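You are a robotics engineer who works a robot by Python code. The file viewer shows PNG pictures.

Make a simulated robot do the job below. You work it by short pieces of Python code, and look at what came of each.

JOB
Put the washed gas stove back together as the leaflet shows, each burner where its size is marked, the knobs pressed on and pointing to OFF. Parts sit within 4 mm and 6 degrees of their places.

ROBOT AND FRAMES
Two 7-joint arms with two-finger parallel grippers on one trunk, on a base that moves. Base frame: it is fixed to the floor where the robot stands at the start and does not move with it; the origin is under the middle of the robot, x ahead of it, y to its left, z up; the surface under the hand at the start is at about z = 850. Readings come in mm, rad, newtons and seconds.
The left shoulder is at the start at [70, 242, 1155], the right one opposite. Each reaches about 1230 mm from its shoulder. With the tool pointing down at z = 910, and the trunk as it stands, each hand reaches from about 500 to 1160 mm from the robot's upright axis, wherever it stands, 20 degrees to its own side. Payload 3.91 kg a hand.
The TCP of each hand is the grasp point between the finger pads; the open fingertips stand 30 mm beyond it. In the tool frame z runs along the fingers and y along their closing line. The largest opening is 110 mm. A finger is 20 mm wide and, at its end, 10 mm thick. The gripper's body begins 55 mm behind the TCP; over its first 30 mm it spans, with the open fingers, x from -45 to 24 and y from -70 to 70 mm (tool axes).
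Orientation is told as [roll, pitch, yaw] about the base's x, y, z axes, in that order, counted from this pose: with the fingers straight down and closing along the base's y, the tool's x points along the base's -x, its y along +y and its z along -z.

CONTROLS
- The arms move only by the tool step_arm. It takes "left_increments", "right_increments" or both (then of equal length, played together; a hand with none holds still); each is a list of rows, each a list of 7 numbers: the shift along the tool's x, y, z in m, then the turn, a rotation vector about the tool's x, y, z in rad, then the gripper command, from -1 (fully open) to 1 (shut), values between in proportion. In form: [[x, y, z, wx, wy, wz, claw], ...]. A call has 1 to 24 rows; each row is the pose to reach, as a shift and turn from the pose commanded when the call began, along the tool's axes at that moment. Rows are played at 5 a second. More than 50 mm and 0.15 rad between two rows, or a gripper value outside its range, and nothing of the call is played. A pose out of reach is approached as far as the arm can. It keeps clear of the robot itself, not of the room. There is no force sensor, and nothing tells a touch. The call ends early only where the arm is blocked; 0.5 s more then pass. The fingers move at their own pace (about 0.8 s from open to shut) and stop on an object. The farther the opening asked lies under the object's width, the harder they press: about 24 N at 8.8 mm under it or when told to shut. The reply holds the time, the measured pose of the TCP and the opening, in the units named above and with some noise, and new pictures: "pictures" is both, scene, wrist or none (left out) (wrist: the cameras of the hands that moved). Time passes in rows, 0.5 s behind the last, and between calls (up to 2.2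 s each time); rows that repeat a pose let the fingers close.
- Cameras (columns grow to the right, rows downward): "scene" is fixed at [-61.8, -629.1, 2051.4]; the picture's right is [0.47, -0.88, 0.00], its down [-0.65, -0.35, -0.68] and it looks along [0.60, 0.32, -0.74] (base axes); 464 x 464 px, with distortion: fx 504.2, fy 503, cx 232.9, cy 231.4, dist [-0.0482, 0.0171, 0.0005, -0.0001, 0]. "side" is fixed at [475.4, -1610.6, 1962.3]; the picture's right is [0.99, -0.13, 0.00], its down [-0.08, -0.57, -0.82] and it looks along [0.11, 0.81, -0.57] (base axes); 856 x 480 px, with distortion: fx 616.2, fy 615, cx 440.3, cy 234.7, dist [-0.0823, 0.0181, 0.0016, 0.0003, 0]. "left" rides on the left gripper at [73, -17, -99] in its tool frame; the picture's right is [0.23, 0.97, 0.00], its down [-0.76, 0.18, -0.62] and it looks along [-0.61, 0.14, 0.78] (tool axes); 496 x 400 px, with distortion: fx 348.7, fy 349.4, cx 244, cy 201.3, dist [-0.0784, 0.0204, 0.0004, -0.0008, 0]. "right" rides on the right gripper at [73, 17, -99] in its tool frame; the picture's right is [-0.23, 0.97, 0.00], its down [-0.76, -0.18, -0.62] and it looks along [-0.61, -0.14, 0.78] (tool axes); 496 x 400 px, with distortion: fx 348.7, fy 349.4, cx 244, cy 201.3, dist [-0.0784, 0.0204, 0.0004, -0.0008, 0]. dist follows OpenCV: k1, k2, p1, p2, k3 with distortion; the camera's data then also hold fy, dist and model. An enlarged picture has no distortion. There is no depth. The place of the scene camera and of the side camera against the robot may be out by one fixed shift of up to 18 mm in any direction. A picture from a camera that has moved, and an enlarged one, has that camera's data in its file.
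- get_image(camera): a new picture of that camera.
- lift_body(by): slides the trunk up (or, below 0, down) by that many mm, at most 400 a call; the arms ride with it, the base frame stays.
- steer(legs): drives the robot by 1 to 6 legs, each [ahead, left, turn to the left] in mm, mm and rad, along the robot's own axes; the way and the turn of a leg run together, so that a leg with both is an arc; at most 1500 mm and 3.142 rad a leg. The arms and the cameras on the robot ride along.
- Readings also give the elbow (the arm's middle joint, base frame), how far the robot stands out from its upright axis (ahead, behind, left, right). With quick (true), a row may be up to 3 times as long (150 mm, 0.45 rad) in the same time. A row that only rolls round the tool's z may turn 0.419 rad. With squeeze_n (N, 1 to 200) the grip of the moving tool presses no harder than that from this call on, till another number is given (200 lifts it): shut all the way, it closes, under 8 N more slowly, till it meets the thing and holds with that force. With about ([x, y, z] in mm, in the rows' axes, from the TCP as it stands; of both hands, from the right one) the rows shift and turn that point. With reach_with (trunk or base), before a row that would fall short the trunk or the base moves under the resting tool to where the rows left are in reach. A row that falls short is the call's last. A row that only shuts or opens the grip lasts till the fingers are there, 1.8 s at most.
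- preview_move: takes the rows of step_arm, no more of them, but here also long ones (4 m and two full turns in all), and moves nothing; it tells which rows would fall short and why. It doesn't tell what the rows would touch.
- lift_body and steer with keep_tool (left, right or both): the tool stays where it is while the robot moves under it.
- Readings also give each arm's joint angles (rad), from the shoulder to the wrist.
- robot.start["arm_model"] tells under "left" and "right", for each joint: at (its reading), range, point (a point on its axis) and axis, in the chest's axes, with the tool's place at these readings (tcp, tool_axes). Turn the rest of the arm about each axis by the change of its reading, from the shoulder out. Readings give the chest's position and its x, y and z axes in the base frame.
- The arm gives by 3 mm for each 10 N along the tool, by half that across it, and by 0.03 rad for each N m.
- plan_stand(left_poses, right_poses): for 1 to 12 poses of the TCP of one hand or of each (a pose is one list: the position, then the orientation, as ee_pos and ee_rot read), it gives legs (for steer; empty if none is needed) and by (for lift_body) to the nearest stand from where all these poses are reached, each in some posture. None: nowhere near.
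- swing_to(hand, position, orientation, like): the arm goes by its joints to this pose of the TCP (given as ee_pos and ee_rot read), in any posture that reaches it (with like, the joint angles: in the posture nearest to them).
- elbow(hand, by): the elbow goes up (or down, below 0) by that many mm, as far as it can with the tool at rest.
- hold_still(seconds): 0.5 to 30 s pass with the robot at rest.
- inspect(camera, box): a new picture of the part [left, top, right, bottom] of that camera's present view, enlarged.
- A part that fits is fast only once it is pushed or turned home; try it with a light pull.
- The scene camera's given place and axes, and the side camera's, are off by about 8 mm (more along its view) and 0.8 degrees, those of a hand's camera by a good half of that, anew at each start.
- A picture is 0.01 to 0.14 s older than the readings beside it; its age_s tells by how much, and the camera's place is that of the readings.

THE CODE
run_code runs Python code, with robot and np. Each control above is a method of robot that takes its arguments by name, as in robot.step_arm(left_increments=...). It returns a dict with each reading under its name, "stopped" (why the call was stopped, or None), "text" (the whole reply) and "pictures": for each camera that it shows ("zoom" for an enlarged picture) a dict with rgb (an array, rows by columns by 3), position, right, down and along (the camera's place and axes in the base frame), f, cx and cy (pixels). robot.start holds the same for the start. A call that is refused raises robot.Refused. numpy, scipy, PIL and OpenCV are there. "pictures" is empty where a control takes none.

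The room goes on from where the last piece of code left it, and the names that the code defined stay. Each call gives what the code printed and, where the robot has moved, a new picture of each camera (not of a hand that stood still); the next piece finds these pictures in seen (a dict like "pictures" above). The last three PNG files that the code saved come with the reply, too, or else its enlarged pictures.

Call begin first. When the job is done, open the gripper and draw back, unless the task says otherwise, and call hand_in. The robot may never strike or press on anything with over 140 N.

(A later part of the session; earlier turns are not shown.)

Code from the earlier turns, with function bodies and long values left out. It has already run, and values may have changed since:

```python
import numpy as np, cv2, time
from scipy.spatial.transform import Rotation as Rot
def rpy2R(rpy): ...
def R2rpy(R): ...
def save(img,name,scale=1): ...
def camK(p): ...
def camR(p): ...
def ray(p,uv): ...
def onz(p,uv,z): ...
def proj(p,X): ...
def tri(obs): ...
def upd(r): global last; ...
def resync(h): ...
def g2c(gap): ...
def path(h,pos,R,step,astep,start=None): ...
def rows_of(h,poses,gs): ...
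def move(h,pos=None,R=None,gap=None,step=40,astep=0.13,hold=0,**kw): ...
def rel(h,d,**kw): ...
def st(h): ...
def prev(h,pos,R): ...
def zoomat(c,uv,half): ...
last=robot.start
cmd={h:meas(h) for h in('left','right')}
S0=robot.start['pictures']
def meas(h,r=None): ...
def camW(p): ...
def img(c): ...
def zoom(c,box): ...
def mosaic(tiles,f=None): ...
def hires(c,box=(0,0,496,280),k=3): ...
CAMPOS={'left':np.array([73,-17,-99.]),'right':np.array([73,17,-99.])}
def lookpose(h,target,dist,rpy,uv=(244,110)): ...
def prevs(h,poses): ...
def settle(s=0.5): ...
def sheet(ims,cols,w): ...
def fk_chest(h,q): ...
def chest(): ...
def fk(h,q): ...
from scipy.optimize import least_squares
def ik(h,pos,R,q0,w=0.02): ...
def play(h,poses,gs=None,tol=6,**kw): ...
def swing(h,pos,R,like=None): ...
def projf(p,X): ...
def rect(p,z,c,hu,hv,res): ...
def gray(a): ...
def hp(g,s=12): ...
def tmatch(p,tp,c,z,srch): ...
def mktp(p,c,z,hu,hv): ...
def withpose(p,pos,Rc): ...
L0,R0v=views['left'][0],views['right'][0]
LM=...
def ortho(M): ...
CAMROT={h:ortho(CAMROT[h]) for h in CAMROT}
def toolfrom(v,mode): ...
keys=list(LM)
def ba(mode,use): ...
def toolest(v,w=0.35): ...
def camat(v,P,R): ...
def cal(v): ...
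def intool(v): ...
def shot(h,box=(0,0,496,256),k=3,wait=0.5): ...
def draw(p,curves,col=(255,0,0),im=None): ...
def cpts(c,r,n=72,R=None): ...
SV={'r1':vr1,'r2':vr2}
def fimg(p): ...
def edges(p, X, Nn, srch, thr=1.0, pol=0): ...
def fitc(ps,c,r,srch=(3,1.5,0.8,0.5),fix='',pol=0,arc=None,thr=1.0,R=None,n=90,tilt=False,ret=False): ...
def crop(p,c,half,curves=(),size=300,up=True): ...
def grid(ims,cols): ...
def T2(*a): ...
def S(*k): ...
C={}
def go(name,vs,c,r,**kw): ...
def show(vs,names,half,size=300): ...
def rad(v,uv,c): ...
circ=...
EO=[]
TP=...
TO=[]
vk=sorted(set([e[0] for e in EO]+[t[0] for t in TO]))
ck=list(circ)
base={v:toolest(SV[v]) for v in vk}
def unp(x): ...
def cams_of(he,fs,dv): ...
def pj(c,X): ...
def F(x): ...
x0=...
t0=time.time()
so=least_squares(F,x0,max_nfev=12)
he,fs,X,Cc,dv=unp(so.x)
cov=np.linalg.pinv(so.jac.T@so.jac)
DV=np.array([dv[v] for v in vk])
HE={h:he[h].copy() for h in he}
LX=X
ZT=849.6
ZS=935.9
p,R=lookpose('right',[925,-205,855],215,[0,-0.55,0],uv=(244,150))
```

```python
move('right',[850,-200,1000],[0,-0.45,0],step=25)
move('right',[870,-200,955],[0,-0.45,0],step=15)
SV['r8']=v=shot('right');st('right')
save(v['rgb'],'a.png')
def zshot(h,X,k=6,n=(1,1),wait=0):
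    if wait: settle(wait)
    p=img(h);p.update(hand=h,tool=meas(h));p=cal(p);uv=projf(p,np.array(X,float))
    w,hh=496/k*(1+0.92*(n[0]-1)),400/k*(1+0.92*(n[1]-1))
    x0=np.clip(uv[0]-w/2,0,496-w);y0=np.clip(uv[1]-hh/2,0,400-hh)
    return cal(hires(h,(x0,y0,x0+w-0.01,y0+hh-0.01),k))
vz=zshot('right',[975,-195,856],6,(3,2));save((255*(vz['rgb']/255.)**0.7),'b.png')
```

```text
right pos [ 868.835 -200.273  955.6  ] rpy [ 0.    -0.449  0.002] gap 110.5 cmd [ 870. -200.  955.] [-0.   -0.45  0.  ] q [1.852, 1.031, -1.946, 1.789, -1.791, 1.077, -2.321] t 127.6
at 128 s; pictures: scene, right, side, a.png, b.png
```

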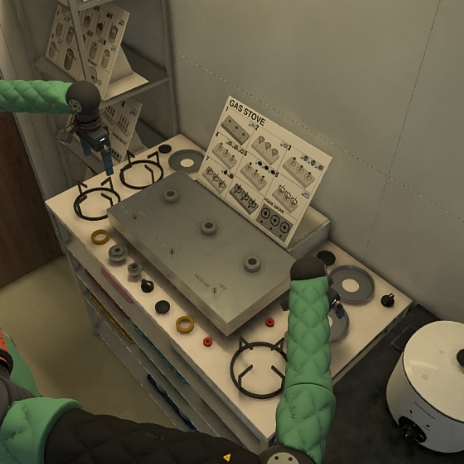

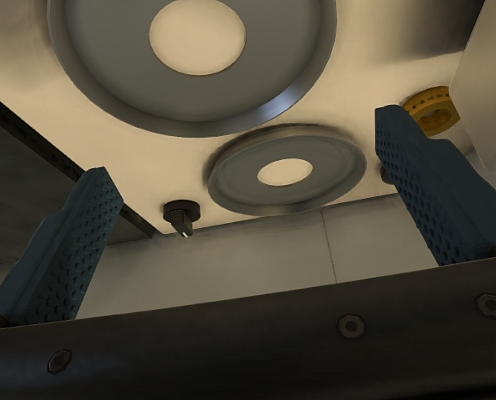

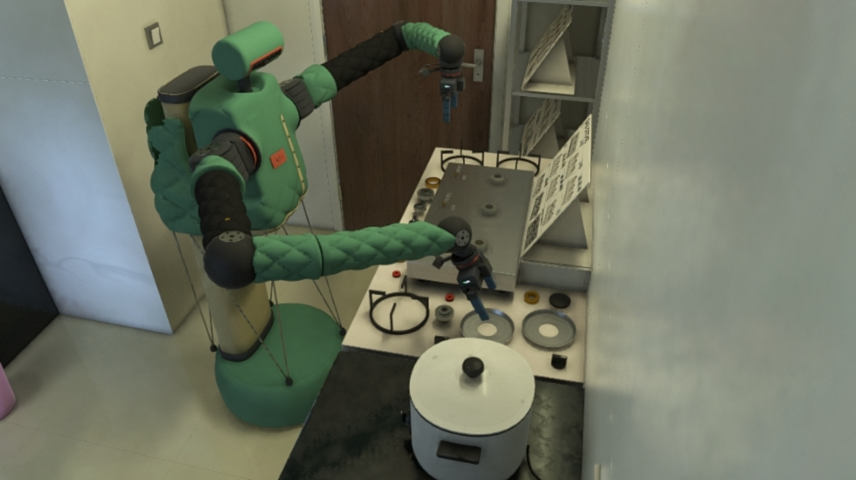

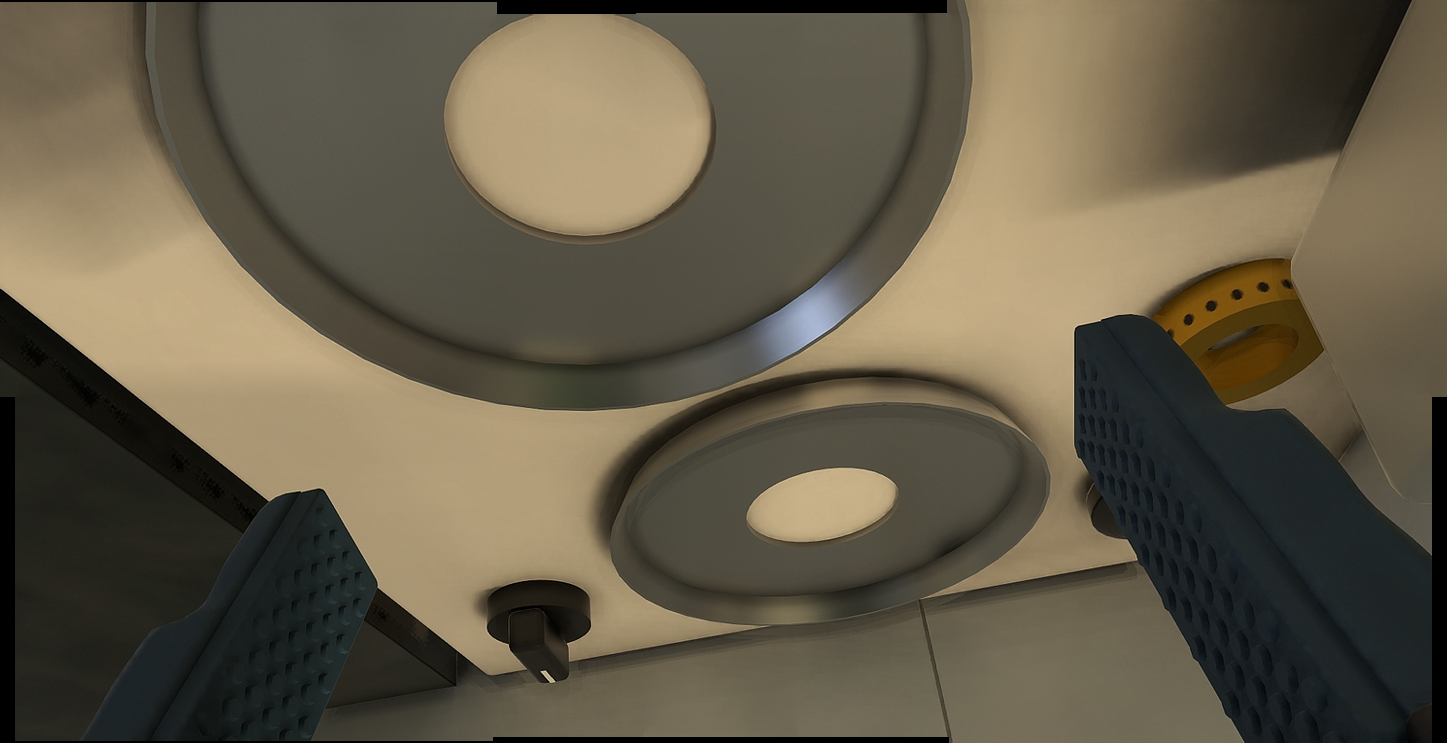

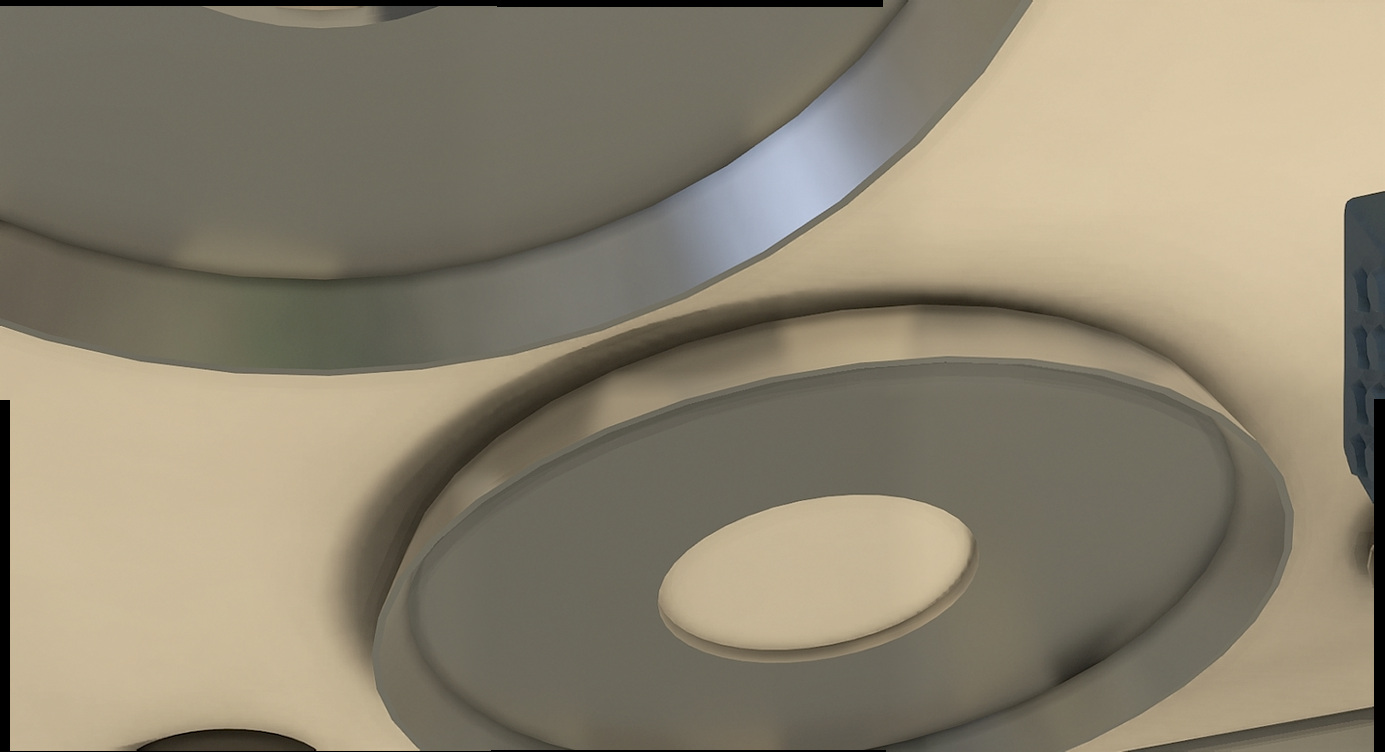

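```python
x,i=fitc([vz],[1037.5,-183,861.8],70,srch=(4,2,1,.5),fix='zr',arc=(-0.3,1));print(x,i);cB=x[:3]
for z in(ZT,ZT+2):
  for nm,uv in(('outer bottom',(920,305)),('outer bottom',(760,321)),('hole top far',(790,662)),('hole bottom far',(790,650)),('hole near',(850,494)),('inner junction',(1060,683)),('inner junction',(1232,490))):
    X=onz(vz,uv,z);print(z,nm,np.linalg.norm(X[:2]-cB[:2]).round(2))
for nm,uv in(('top outer',(950,356)),('top inner',(950,362)),('top outer',(1293,520)),('top inner',(1285,520))):
    X=onz(vz,uv,861.8);print(nm,np.linalg.norm(X[:2]-cB[:2]).round(2))
x,i=fitc([SV['r8']],[882.5,-212.7,861.8],70,srch=(3,2,1,.5),fix='zr',arc=(-0.3,1));print(x,i)
print(fitc([SV['r8']],x[:3]-[0,0,10],64,srch=(3,2,1,.5),fix='uvz',arc=(0,1)))
print(fitc([SV['r8']],x[:3]-[0,0,10],24.6,srch=(.5,.4),fix='z',arc=(-1,-.1)))
for n,vs in(('trayB',['r2','r3','r4','r8']),('trayC',['l4','l5'])):
    c0=[1037.5,-183,861.8] if n=='trayB' else [1031,590.6,861.8]
    for v in vs: print(n,v,fitc([SV[v]],c0,70,srch=(3,2,1,.5),fix='zr',arc=(-0.2,1)))
```

```text
[1039.542 -183.851  861.8     70.   ] [(18, 0.04)]
849.6 outer bottom 65.43
849.6 outer bottom 66.07
849.6 hole top far 30.32
849.6 hole bottom far 25.99
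849.6 hole near 21.6
849.6 inner junction 68.75
849.6 inner junction 64.36
851.6 outer bottom 67.95
851.6 outer bottom 68.73
851.6 hole top far 26.57
851.6 hole bottom far 22.32
851.6 hole near 24.66
851.6 inner junction 65.05
851.6 inner junction 63.69
top outer 70.74
top inner 69.52
top outer 70.06
top inner 68.94
[ 883.348 -214.04   861.8     70.   ] [(44, 0.07)]
(array([ 883.348, -214.04 ,  851.8  ,   64.113]), [(40, 0.14)])
(array([ 882.815, -214.254,  851.8  ,   24.834]), [(33, 0.07)])
trayB r2 (array([1038.682, -183.091,  861.8  ,   70.   ]), [(48, 0.08)])
trayB r3 (array([1037.217, -183.446,  861.8  ,   70.   ]), [(17, 0.06)])
trayB r4 (array([1036.84 , -183.119,  861.8  ,   70.   ]), [(45, 0.06)])
trayB r8 (array([1039.798, -184.255,  861.8  ,   70.   ]), [(40, 0.11)])
trayC l4 (array([1030.858,  589.867,  861.8  ,   70.   ]), [(51, 0.05)])
trayC l5 (array([1031.538,  590.753,  861.8  ,   70.   ]), [(51, 0.03)])
at 128 s; pictures: none, as the robot has not moved
```

```python
move('right',[850,-200,1020],[0,-0.2,0],step=25)
move('right',[800,-200,1120],[0,0,-1.2],step=25)
SV['r9']=shot('right');save(SV['r9']['rgb'],'a.png')
move('right',[700,-200,1120],[0,0,-0.6],step=25)
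SV['r10']=shot('right');save(SV['r10']['rgb'],'b.png')
move('right',[700,-200,1120],[0,0,0],step=25);settle()
sd=img('side');P,R=meas('right')
z1=zoomat('side',projf(sd,P+[0,0,90]),75)
def boxl(P,R,b):
    import itertools
    c=np.array(list(itertools.product(b[0:2],b[2:4],b[4:6])),float)@R.T+P
    return [c[[0,1,3,2,0,4,5,7,6,4]],c[[1,5]],c[[3,7]],c[[2,6]]]
im=draw(z1,boxl(P,R,[-45,24,-70,70,-85,-55])+boxl(P,R,[-10,10,-65,-55,-55,30]))
sc=img('scene');z2=zoomat('scene',projf(sc,P+[0,0,90]),55)
save(np.hstack([(255*(im/255.)**0.6),cv2.resize((255*(z2['rgb']/255.)**0.6),(im.shape[0],im.shape[0]))]),'c.png')
```

```text
at 137 s; pictures: scene, right, side, a.png, b.png, c.png
```

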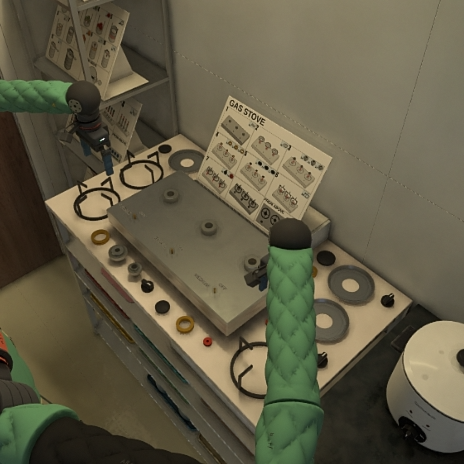

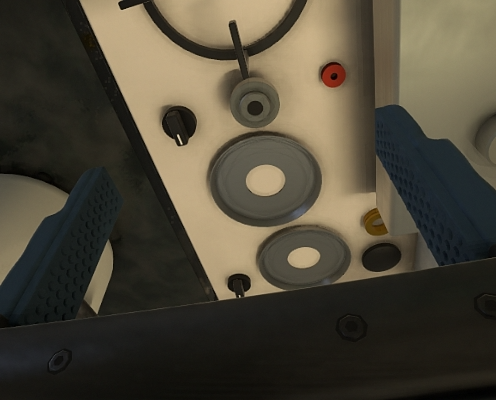

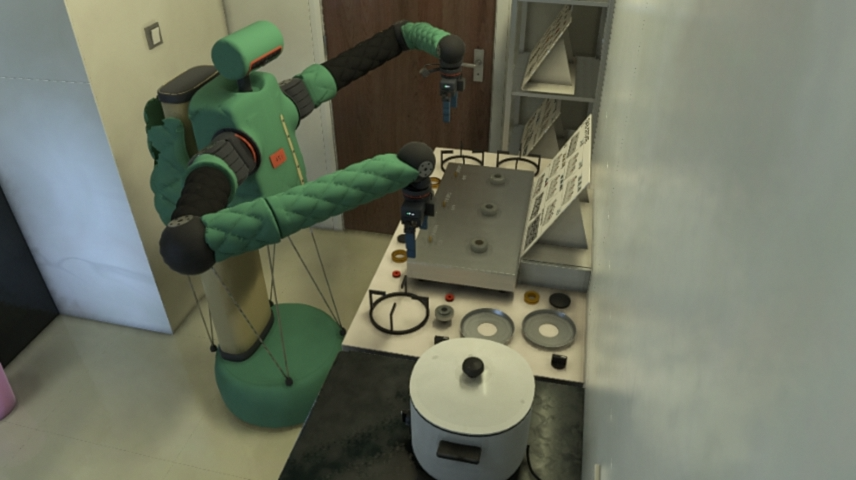

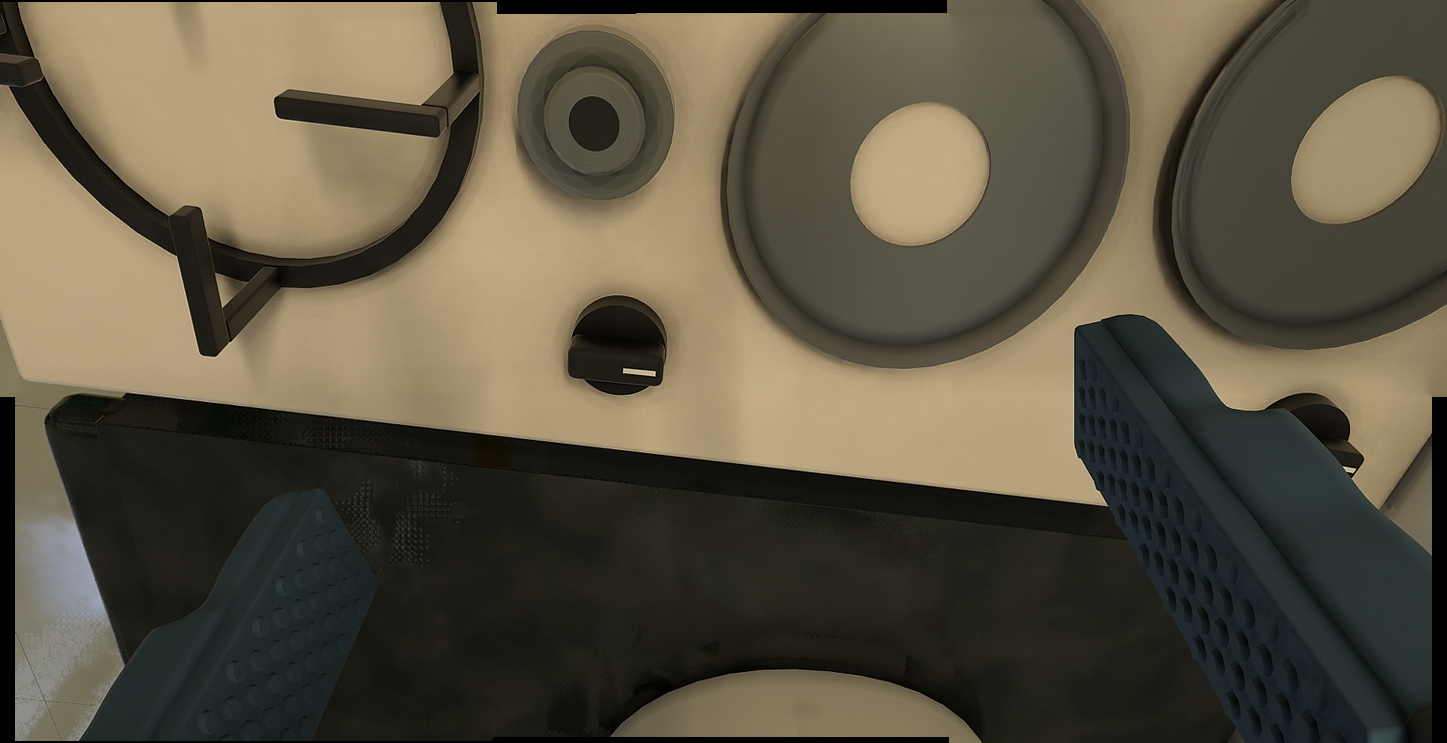

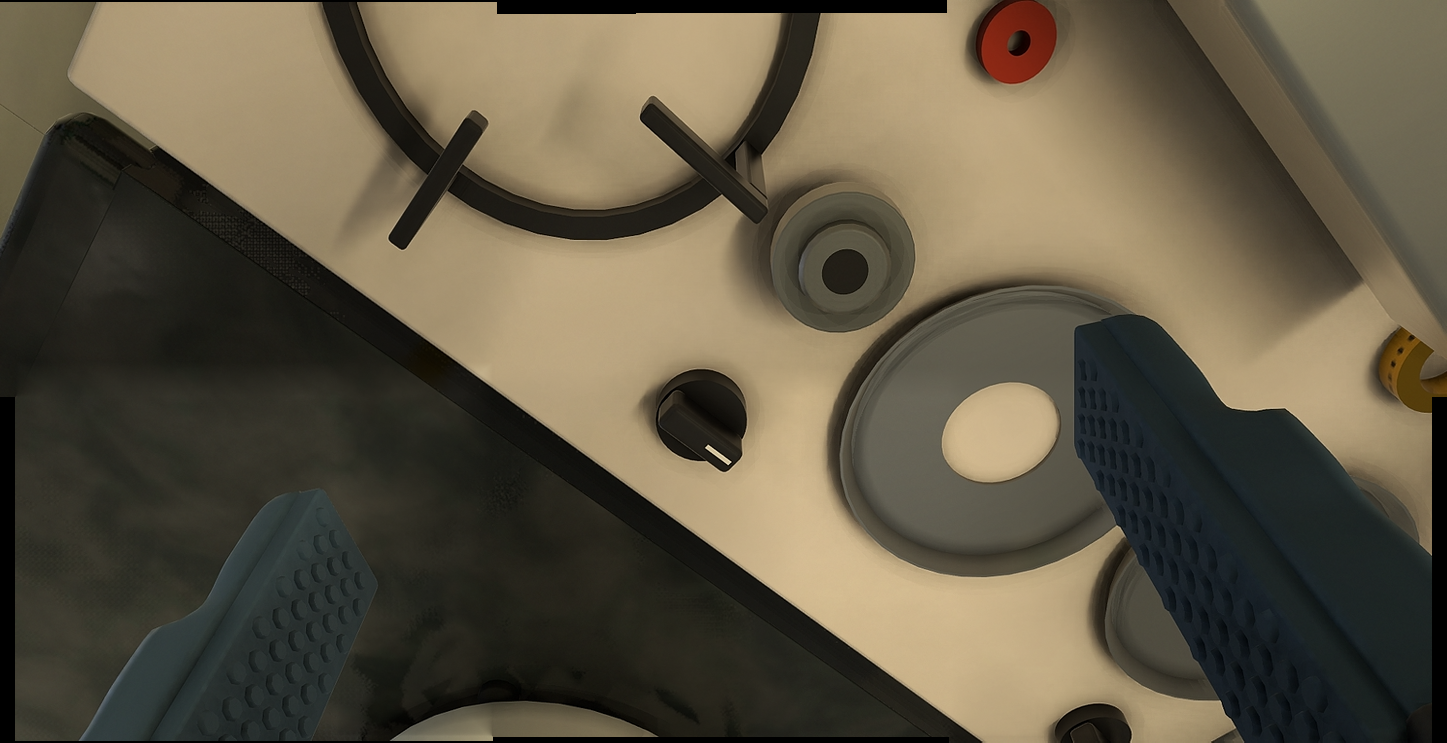

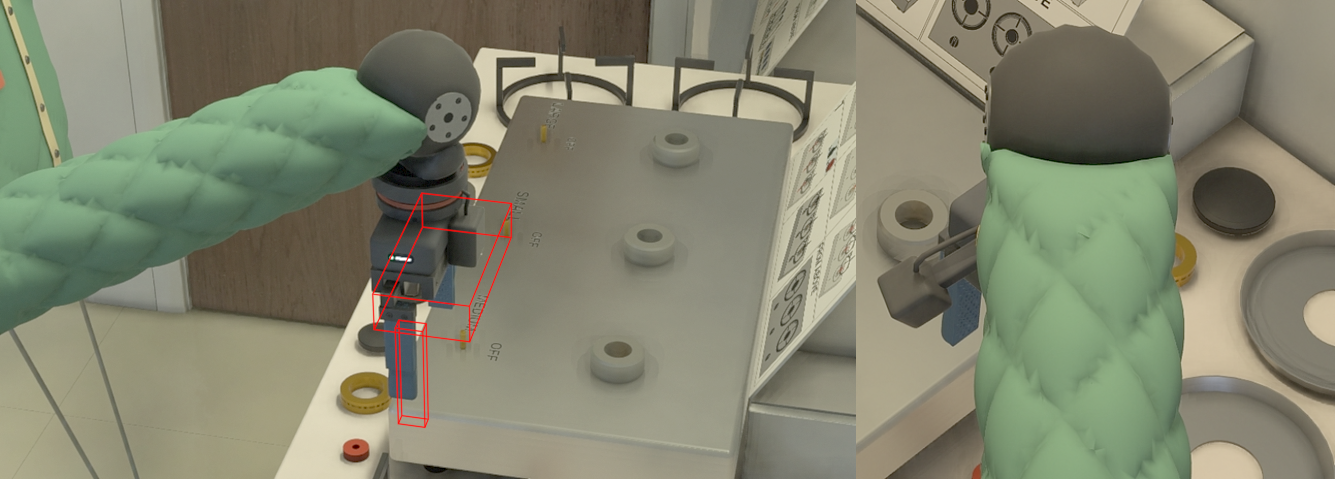

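```python
move('right',[600,-120,1200],[0,0,0],step=30);move('left',[560,520,1200],[0,0,0],step=30);settle()
KN={'pL':(C['postL'][:3],12.45),'pS':(C['postS'][:3],12.45),'pM':(C['postM'][:3],12.45),'dotM':(C['dotM'][:3],7.94),'dotL':(C['dotL'][:3],7.94),'dotS':(C['dotS'][:3],7.94),'crL':(C['crLo'][:3],28.9),'crM':(C['crMo'][:3],24.9),'rA':(C['redAi'][:3],12),'rB':(C['redBi'][:3],12),'tB':(np.array([1038,-183.3,851.6]),24.6),'tC':(np.array([1031.2,590.4,851.6]),24.6),'tA':(np.array([882.5,-212.9,851.6]),24.6)}
FZ={}
for c in('scene','side'):
    p=img(c);ims=[]
    for k,(X,r) in KN.items():
        z=zoomat(c,projf(p,X),22 if c=='scene' else 22);FZ[c,k]=z
        ims.append(crop(z,X,60,[cpts(X,r)],200))
    save(grid(ims,7),c+'.png')
```

```text
at 141 s; pictures: scene, right, left, side, scene.png, side.png
```

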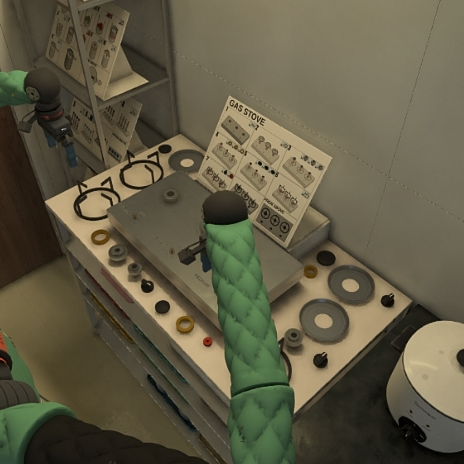

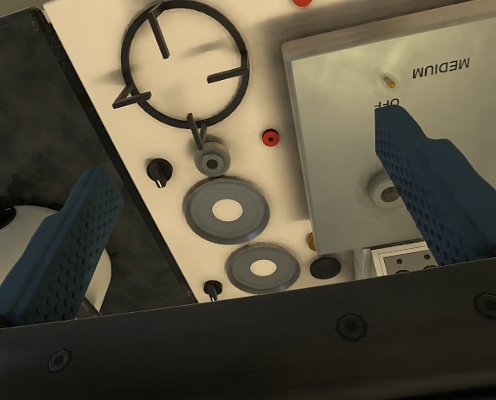

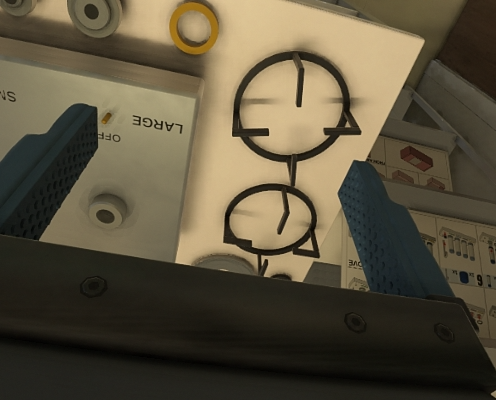

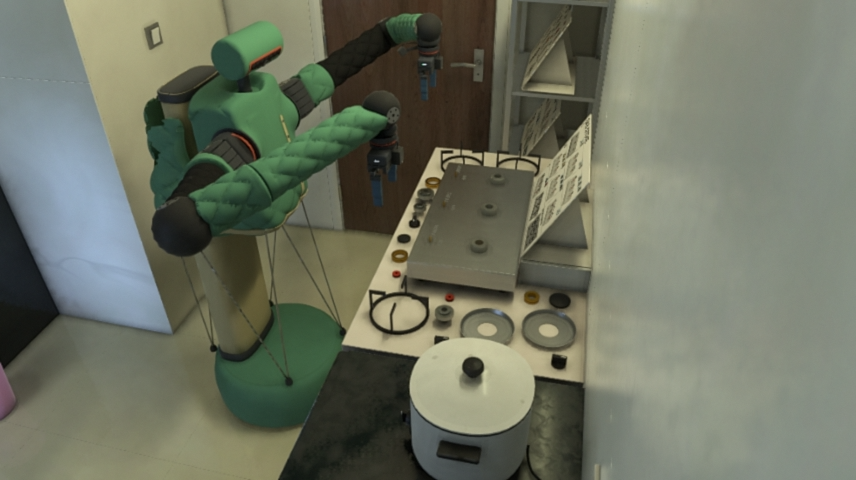

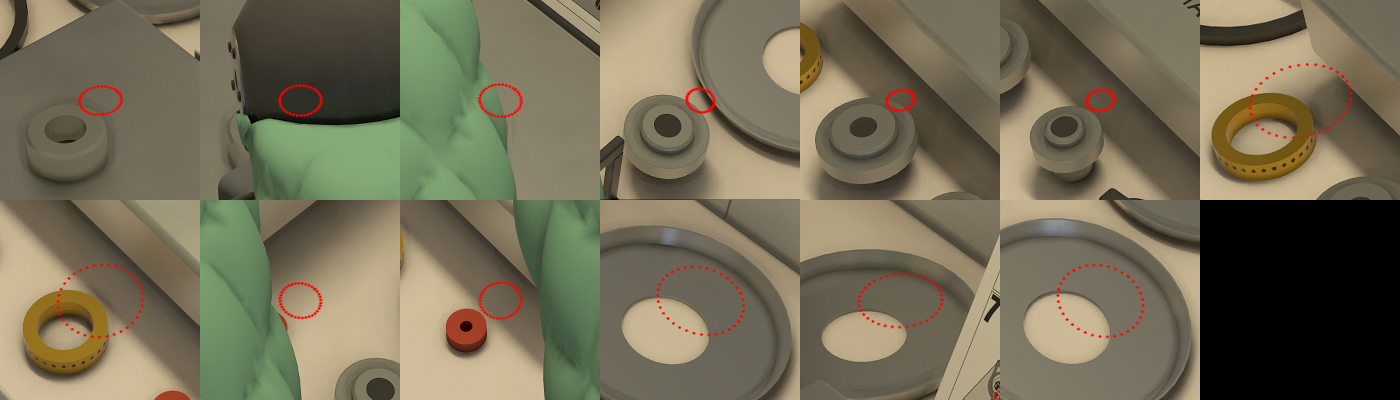

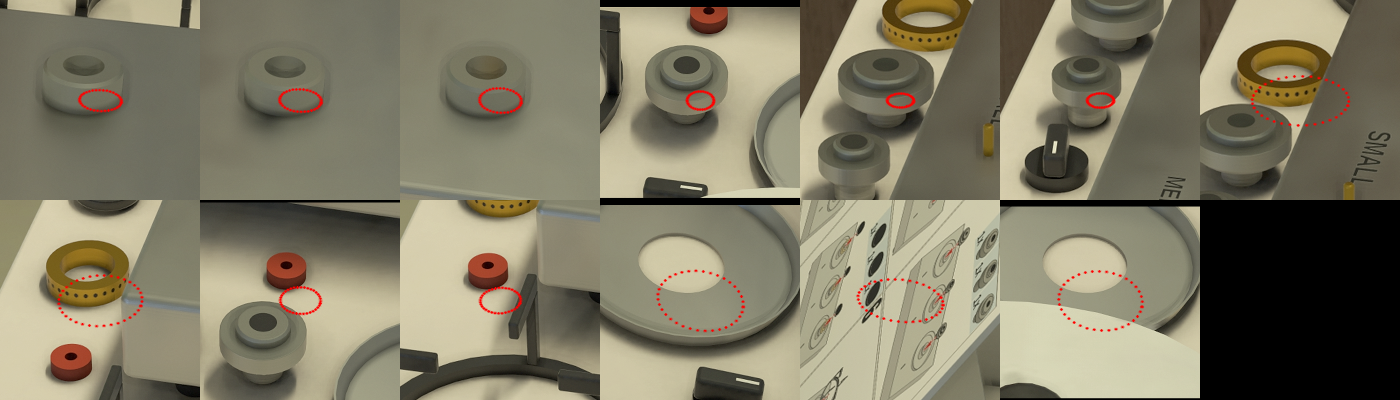

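```python
pix={'scene':{'pL':(65,129),'dotM':(67,125),'dotL':(63,127),'dotS':(64,126),'crL':(62,128),'crM':(65,126),'rB':(66,126),'tB':(65,130),'tC':(64,135),'tA':(67,127)},
'side':{'pL':(83,65),'pS':(85,65),'pM':(86,66),'dotM':(86,65),'dotL':(85,65),'dotS':(85,65),'crL':(85,65),'crM':(87,65),'rA':(86,65),'rB':(88,65),'tB':(81,63),'tA':(85,64)}}
FIX={}
def fixcam(p,c,x=None):
    x=FIX[c] if x is None else x
    return withpose(p,p['position']+x[:3],camR(p)@Rot.from_rotvec(x[3:]/100).as_matrix())
for c in pix:
    O=[]
    for k,uv in pix[c].items():
        z=FZ[c,k];X=KN[k][0];u0=projf(z,X);s=z['f']/np.linalg.norm(X-z['position'])*60
        O.append((z,X,u0+(np.array(uv)-100)*s/100))
    f=lambda x:np.concatenate([(projf(fixcam(z,c,x),X)-uv)*0.4 for z,X,uv in O]+[x[:3]/30,x[3:]/3])
    so=least_squares(f,np.zeros(6));FIX[c]=so.x;print(c,so.x,np.abs(so.fun[:-6]).max())
sc=fixcam(img('scene'),'scene');sd=fixcam(img('side'),'side')
for n,a,b in [('shelf front corner',(101,104),(513,95)),('leafTR',(333,157),(591,178)),('leafTL',(229,96),(591,115)),('leafBR',(285,248),(523,256)),('potknob',(463,357),(473,366)),('standTRback',(330,221),(588,268))]:
    print(n,tri([(sc,a),(sd,b)]))
for uv in((410,385),(535,385),(472,338),(472,434)): print(onz(sd,uv,1050))
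print('pot base',onz(SV['r9'],(795,670),870))
print('stove corners',onz(SV['r5'],(1060,283),ZS-2),onz(SV['r1'],(1040,690),ZS-2),onz(SV['l4'],(432,517),ZS-2),onz(SV['l3'],(345,72),ZS-2))
print('stand',onz(SV['l5'],(308,660),ZT),onz(SV['l5'],(205,335),ZT),onz(SV['r2'],(1074,700),ZT),onz(SV['r2'],(1115,540),ZT))
print('knobs',T2('r1',(459,428),'r9',(639,372),'r10',(718,455),'r4',(247,196)),T2('r2',(493,676),'r4',(611,644),'r8',(547,677)),T2('r6',(1118,158),'r7',(881,444),'l1',(222,145),'l2',(422,526)))
print('supp',T2('r1',(572,110),'r9',(283,106),'r10',(650,111)),T2('r1',(616,256),'r9',(432,125),'r10',(757,214)))
print('caps',onz(SV['r2'],(987,604),858),onz(SV['l5'],(1017,462),858),onz(SV['l5'],(412,520),859.6))
print('shelf post', T2('l4',(1165,55),'l3',(1060,470)))
```

```text
scene [ 6.06  -8.626 -4.601 -0.598  1.414  0.252] 0.6256421869791666
side [  8.581 -14.385  -2.117   0.508   0.182   0.167] 1.1256175457275732
shelf front corner (array([ 821.156,  771.018, 1097.819]), [9.41, 9.41])
leafTR (array([1090.827,   -1.919, 1202.72 ]), [3.82, 3.82])
leafTL (array([1089.495,  419.576, 1190.866]), [0.56, 0.56])
leafBR (array([943.342,   5.585, 933.612]), [2.46, 2.46])
potknob (array([ 898.168, -555.588, 1081.702]), [1.03, 1.03])
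standTRback (array([1121.637,  -14.638,  939.228]), [0.03, 0.03])
[ 784.378 -601.325 1050.   ]
[1018.012 -550.9   1050.   ]
[ 878.249 -451.224 1050.   ]
[ 919.571 -687.179 1050.   ]
pot base [ 879.981 -444.345  870.   ]
stove corners [637.402 -79.978 933.9  ] [930.263 -81.465 933.9  ] [929.725 494.781 933.9  ] [635.319 493.298 933.9  ]
stand [1129.212  427.096  849.6  ] [979.904 427.02  849.6  ] [1132.759   -9.437  849.6  ] [1031.421  -11.733  849.6  ]
knobs (array([ 788.822, -290.846,  875.949]), [0.52, 0.57, 0.81, 0.44]) (array([1080.334, -295.025,  875.916]), [0.37, 1.13, 1.21]) (array([584.113, 200.729, 876.717]), [0.68, 0.56, 0.29, 0.18])
supp (array([ 681.379, -202.52 ,  916.199]), [0.02, 0.53, 0.53]) (array([ 723.6  , -202.032,  917.799]), [0.36, 0.06, 0.4])
caps [1059.777  -66.226  858.   ] [1016.183  709.027  858.   ] [1046.867  488.065  859.6  ]
shelf post (array([785.601, 804.185, 783.64 ]), [17.61, 17.61])
at 141 s; pictures: none, as the robot has not moved
```

```python
p=dict(S0['right']);p['position']=np.array([438.3,-458.4,1351.5]);p['right']=np.array([0.5463,0.8375,-0.0044]);p['along']=np.array([0.5176,-0.3417,-0.7844]);p['down']=np.cross(p['along'],p['right']);p=camW(p)
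for z in(960,1000,1030): print('handle',z,onz(p,(195,224),z),onz(p,(211,265),z))
print('side handle',[onz(sd,(459,452),z) for z in (960,1000,1030)])
src10 = r'''
import itertools
def boxpts(b,d=7):
    g=[np.linspace(b[2*i],b[2*i+1],max(2,int((b[2*i+1]-b[2*i])/d)+2)) for i in range(3)]
    P=np.array(list(itertools.product(*g)))
    on=np.zeros(len(P),bool)
    for i in range(3): on|=(P[:,i]==g[i][0])|(P[:,i]==g[i][-1])
    return P[on]
_body=np.vstack([boxpts([-45,24,-70,70,-85,-55]),boxpts([-50,45,-60,60,-140,-85],12)])
def handpts(h,gap):
    s=1 if h=='right' else -1;g=gap/2
    F=np.vstack([boxpts([-10,10,g,g+10,8,30],4),boxpts([-11,11,g,g+18,-55,8],5)])
    return {'fing':np.vstack([F,F*[1,-1,1]]),'body':_body,'cam':boxpts([24,105,17*s-28,17*s+28,-130,-85],10)}
def sdbox(P,b):
    lo=np.array(b[0::2]);hi=np.array(b[1::2]);q=np.maximum(lo-P,P-hi)
    return np.linalg.norm(np.maximum(q,0),axis=1)+np.minimum(q.max(1),0)
def sdcyl(P,c,r,zt,ri=None):
    d=np.linalg.norm(P[:,:2]-np.array(c[:2]),axis=1)
    q=np.c_[d-r if ri is None else np.maximum(d-r,ri-d),P[:,2]-zt]
    return np.linalg.norm(np.maximum(q,0),axis=1)+np.minimum(q.max(1),0)
OBS={'stove':lambda P:sdbox(P,[633,933,-83,497,0,936]),'stand':lambda P:sdbox(P,[940,1140,-14,428,0,939]),
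'leaflet':lambda P:np.maximum(sdbox(P,[935,1140,-3,423,0,1203]),((P[:,2]-934)*0.485-(P[:,0]-938)*0.875)),
'wall':lambda P:1135-P[:,0],'pot':lambda P:sdcyl(P,(898,-560),126,1085),'handle':lambda P:sdbox(P,[860,985,-470,-395,940,1040]),'shelf':lambda P:sdbox(P,[805,1200,758,1500,0,2200])}
PARTS={'bodyM':((767.5,-202),25,889),'bodyL':((583.6,362.3),29,889),'bodyS':((585.4,274.1),21,889),'crL':((584.2,472.5),29,864),'crM':((583.2,32.6),25,864),'crS':((983.5,-70),21,864),
'capS':((571.3,121.1),22,861),'capL':((1058,-66),30,861),'capM':((1015,709),26,861),'redA':((764.1,-117.9),12,860),'redB':((595.7,-49.6),12,860),'redC':((1046.9,488),12,860),
'knobA':((779,-291),19,877),'knobB':((1070,-295),19,877),'knobC':((584,210),19,877),'trayA':((882.5,-212.9),70,862),'trayB':((1038,-183.3),70,862),'trayC':((1031.2,590.4),70,862),
'supA':((644,-203),84,919),'supB':((660,612),84,919),'supC':((860,635),84,919)}
def clear(h,pos,R,gap,skip=(),arm=True,top=3):
    R=np.array(R,float)
    if R.shape==(3,): R=rpy2R(R)
    pos=np.array(pos,float)
    G={k:(v@R.T+pos,0) for k,v in handpts(h,gap).items()}
    G['wrist']=(pos-np.outer([150,170,190],R[:,2]),55)
    q=None
    if arm:
        q,e=ik(h,pos,R,np.array(last[h+'_joint angles']));pts=fk(h,q)[2]
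        G['fore']=(np.linspace(pts[3],pts[5],15),62)
    out=[]
    for k,(P,r) in G.items():
        for n,f in OBS.items():
            if n not in skip: out.append((round(float(f(P).min()-r),1),k,n))
        for n,(c,rr,zt) in PARTS.items():
            if n not in skip: out.append((round(float(sdcyl(P,c,rr,zt).min()-r),1),k,n))
    out.sort()
    return out[:top],(None if q is None else (q.round(2),round(e,2)))
def traygrasp(c,ang,side,lean=0.41,zt=None):
    # ang: direction from the tray's centre to the pinch; side=+1: tool +y points outward
    d=np.array([np.cos(ang),np.sin(ang),0]);up=np.array([0,0,1.])
    w=np.cos(lean)*up+np.sin(lean)*d; n=np.cos(lean)*d-np.sin(lean)*up
    z=-w;y=side*n;R=np.c_[np.cross(y,z),y,z]
    tip=np.r_[c[0],c[1],ZT]+d*66.0+up*(4.8 if zt is None else zt)
    return tip+30*w,R
'''
open('h10.py','w').write(src10); exec(src10)
for nm,h in(('trayA','right'),('trayB','right'),('trayC','left')):
    for a in range(90,300,15):
        for side in(1,-1):
            P,R=traygrasp(PARTS[nm][0],np.radians(a),side);yaw=R2rpy(R)[2]
            if abs(yaw)>1.9: continue
            o,q=clear(h,P,R,10,skip=(nm,)+(('trayA',) if nm=='trayB' else ()),top=2)
            if o[0][0]>0: print(nm,a,side,round(yaw,2),o,q)
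```

```text
handle 960 [ 896.547 -433.172  960.   ] [ 990.726 -435.719  960.   ]
handle 1000 [ 863.101 -417.496 1000.   ] [ 947.658 -419.783 1000.   ]
handle 1030 [ 838.016 -405.74  1030.   ] [ 915.356 -407.831 1030.   ]
side handle [array([ 893.854, -665.958,  960.   ]), array([ 898.451, -693.848, 1000.   ]), array([ 901.898, -714.765, 1030.   ])]
trayA 150 1 1.05 [(2.9, 'body', 'stove'), (11.7, 'body', 'supA')] (array([ 2.16,  0.75, -2.57,  1.89, -1.84,  0.91, -3.  ]), np.float64(1.35))
trayA 210 -1 -1.05 [(8.6, 'fing', 'knobA'), (17.9, 'body', 'supA')] (array([ 1.75,  1.16, -1.96,  1.77, -1.58,  0.93, -1.49]), np.float64(0.0))
trayA 225 -1 -0.79 [(8.8, 'fing', 'knobA'), (31.9, 'body', 'knobA')] (array([ 1.74,  1.15, -1.95,  1.68, -1.39,  0.95, -1.9 ]), np.float64(0.0))
trayA 240 -1 -0.52 [(13.0, 'fore', 'handle'), (19.9, 'wrist', 'handle')] (array([ 1.71,  1.11, -1.91,  1.57, -1.24,  1.03, -2.29]), np.float64(0.0))
trayB 165 1 1.31 [(8.8, 'body', 'stove'), (25.1, 'fore', 'stove')] (array([ 2.05,  0.6 , -2.57,  1.65, -2.  ,  0.68, -3.  ]), np.float64(8.49))
trayB 165 -1 -1.83 [(13.6, 'body', 'stove'), (20.2, 'cam', 'stove')] (array([ 1.66,  0.8 , -1.86,  1.48, -1.85,  1.12, -0.53]), np.float64(0.0))
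trayB 180 1 1.57 [(25.8, 'fore', 'stove'), (50.3, 'body', 'stove')] (array([ 2.02,  0.68, -2.57,  1.68, -2.28,  0.54, -3.  ]), np.float64(11.99))
trayB 180 -1 -1.57 [(19.5, 'cam', 'stove'), (55.3, 'body', 'stove')] (array([ 1.67,  0.85, -1.88,  1.48, -1.75,  1.02, -0.86]), np.float64(0.0))
trayB 195 1 1.83 [(16.9, 'fore', 'bodyM'), (30.3, 'fore', 'supA')] (array([ 1.98,  0.75, -2.57,  1.62, -2.62,  0.27, -3.  ]), np.float64(14.79))
trayB 195 -1 -1.31 [(36.1, 'cam', 'stove'), (80.5, 'body', 'bodyM')] (array([ 1.69,  0.87, -1.91,  1.44, -1.6 ,  0.94, -1.24]), np.float64(0.0))
trayB 210 -1 -1.05 [(53.3, 'fore', 'handle'), (61.2, 'cam', 'stove')] (array([ 1.68,  0.88, -1.91,  1.37, -1.41,  0.93, -1.65]), np.float64(0.0))
trayB 225 -1 -0.79 [(25.4, 'fore', 'handle'), (42.8, 'body', 'handle')] (array([ 1.64,  0.86, -1.86,  1.25, -1.26,  0.99, -2.06]), np.float64(0.0))
trayB 240 -1 -0.52 [(4.7, 'fore', 'handle'), (23.3, 'body', 'handle')] (array([ 1.59,  0.81, -1.79,  1.11, -1.15,  1.11, -2.44]), np.float64(0.0))
trayB 270 -1 -0.0 [(2.0, 'fore', 'handle'), (4.6, 'fing', 'knobB')] (array([ 1.3 ,  0.62, -1.07,  0.78, -1.57,  1.59, -3.  ]), np.float64(1.48))
at 141 s; pictures: none, as the robot has not moved
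```

```python
src11 = r'''
def handmask(v,gap,grow=8):
    t=intool(v);H,W=v['rgb'].shape[:2];m=np.zeros((H,W),np.uint8);g=gap/2
    for s in(1,-1):
        for b in([-10.5,10.5,g,g+11,5,30],[-11.5,11.5,g,g+19,-50,12]):
            P=np.array(list(itertools.product(b[0:2],b[2:4],b[4:6])),float)*[1,s,1]
            cv2.fillConvexPoly(m,cv2.convexHull(projf(t,P).astype(np.int32)),1)
    m|=(v['rgb'].max(2)==0).astype(np.uint8)
    v['mask']=cv2.dilate(m,np.ones((2*grow+1,2*grow+1),np.uint8))==0
    return v
def mshot(h,**kw):
    v=shot(h,**kw);return handmask(v,last[h+'_finger_gap'])
def goto_est(h,v,P,R=None,**kw):
    # move so that the tool, as estimated in view v, gets to P,R
    Pe,Re=v['T'];pc,Rc=v['cmd']
    Rn=Rc if R is None else ortho(R@Re.T@Rc)
    return move(h,pc+(np.array(P)-Pe),Rn,**kw)
def setgap(h,gap,n=2,**kw):
    return play(h,[cmd[h]]*n,[g2c(gap)]*n,**kw)
'''
open('h11.py','w').write(src11); exec(src11)
h='right';ang=np.radians(222);LEAN=0.34
P,R=traygrasp(PARTS['trayA'][0],ang,-1,LEAN,4.4);print(P,R2rpy(R),clear(h,P,R,10,skip=('trayA',)))
move(h,P+[0,0,130],R,gap=10,step=30)
move(h,P+[0,0,25],R,step=15)
v=mshot(h);st(h)
x,i=fitc([v],[882.5,-212.9,861.8],70,srch=(3,2,1,.5),fix='zr',arc=(-0.2,1));print(x,i)
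x2,i=fitc([v],[882.5,-212.9,851.6],24.6,srch=(2,1,.5),fix='zr',arc=(-1,-0.1));print(x2,i)
save(draw(v,[cpts(x[:3],70),cpts(x2[:3],24.6)]),'a.png')
```

```text
[ 826.018 -263.757  882.283] [ 0.34   0.    -0.838] ([(11.0, 'fing', 'knobA'), (35.9, 'body', 'knobA'), (39.7, 'cam', 'supA')], (array([ 1.76,  1.13, -1.96,  1.69, -1.44,  1.01, -1.8 ]), np.float64(0.0)))
right pos [ 825.969 -264.104  907.6  ] rpy [ 0.341  0.004 -0.838] gap 10.2 cmd [ 826.018 -263.757  907.283] [ 0.34   0.    -0.838] q [1.791, 1.148, -1.946, 1.721, -1.436, 1.047, -1.787] t 146.4
[ 883.274 -213.227  861.8     70.   ] [(33, 0.04)]
[ 882.616 -213.587  851.6     24.6  ] [(36, 0.09)]
at 146 s; pictures: scene, right, side, a.png
```

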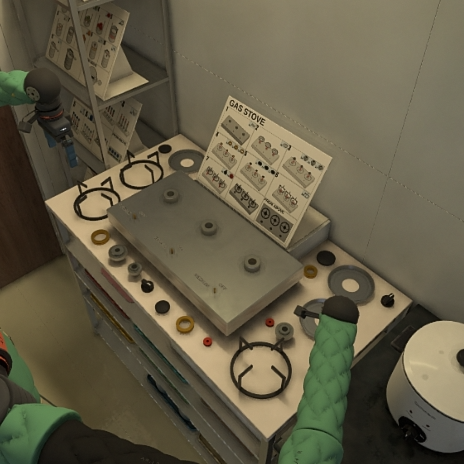

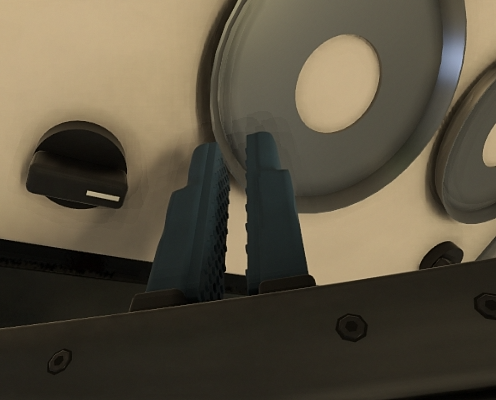

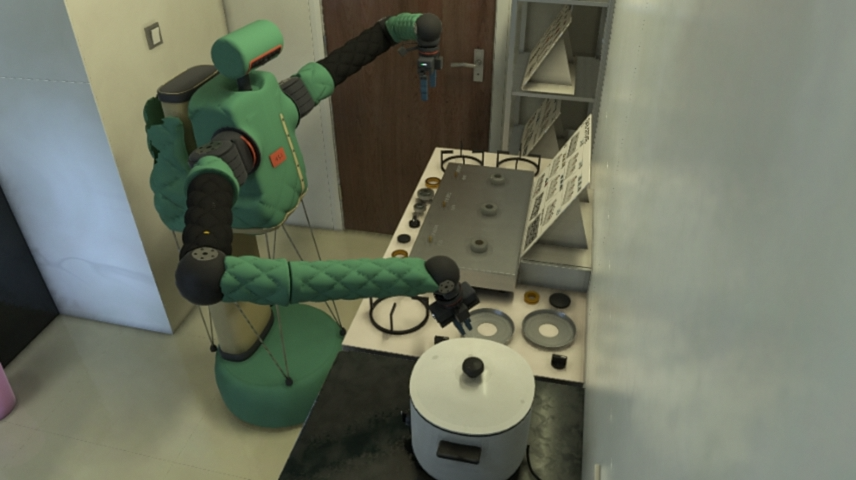

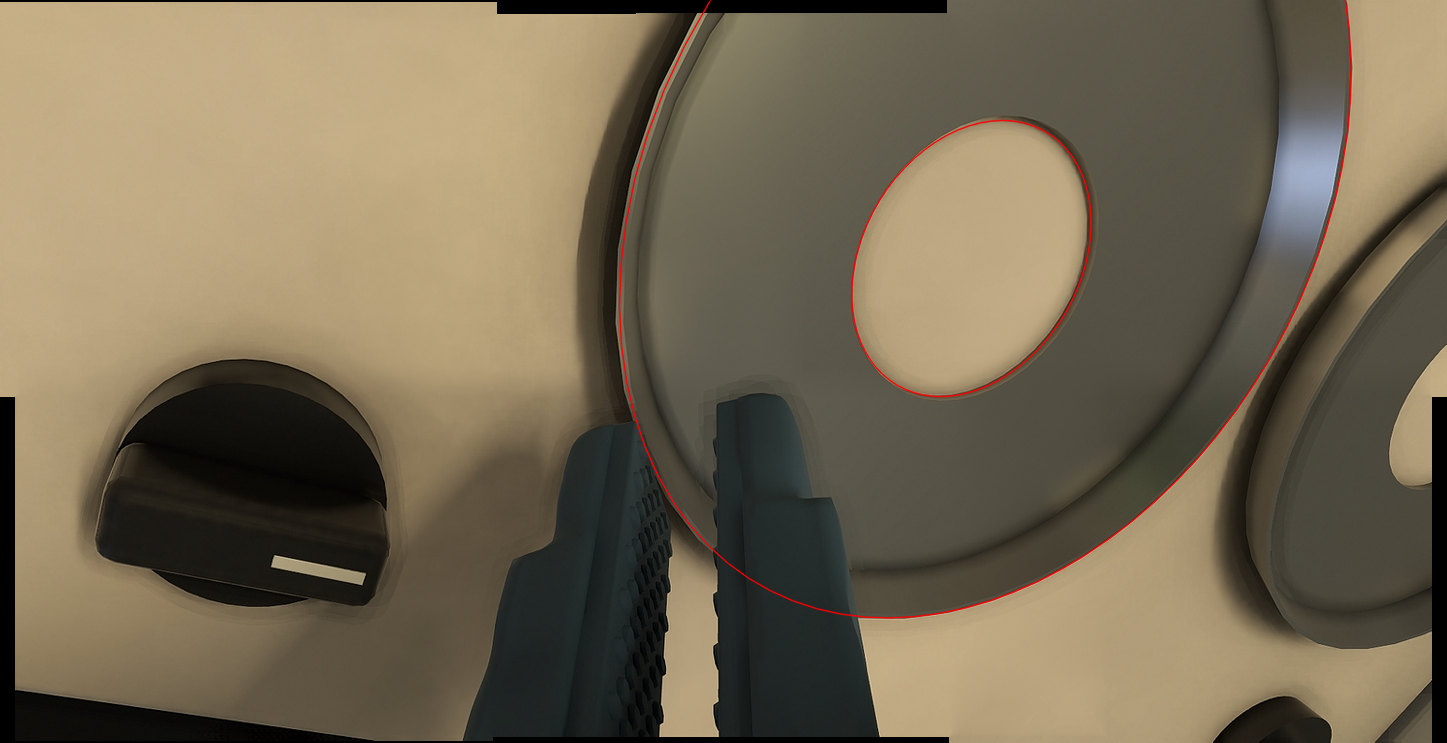

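```python
cA=(x[:2]+x2[:2])/2
P,R=traygrasp(cA,ang,-1,LEAN,4.4)
goto_est(h,v,P-20*R[:,2],R,step=10)
goto_est(h,v,P,R,step=5)
v=mshot(h);st(h);print(v['T'][0]-P)
x,i=fitc([v],np.r_[cA,861.8],70,srch=(3,2,1,.5),fix='r',arc=(-0.2,1));print(x,i)
save(draw(v,[cpts(x[:3],70)]),'a.png')
```

```text
right pos [ 826.823 -264.111  882.9  ] rpy [ 0.339 -0.004 -0.839] gap 10.2 cmd [ 826.414 -264.425  881.386] [ 0.339 -0.004 -0.837] q [1.756, 1.143, -1.95, 1.716, -1.461, 1.014, -1.784] t 148.5
[0.114 0.191 0.925]
[ 881.837 -212.984  862.64    70.   ] [(24, 0.03)]
at 149 s; pictures: scene, right, side, a.png
```

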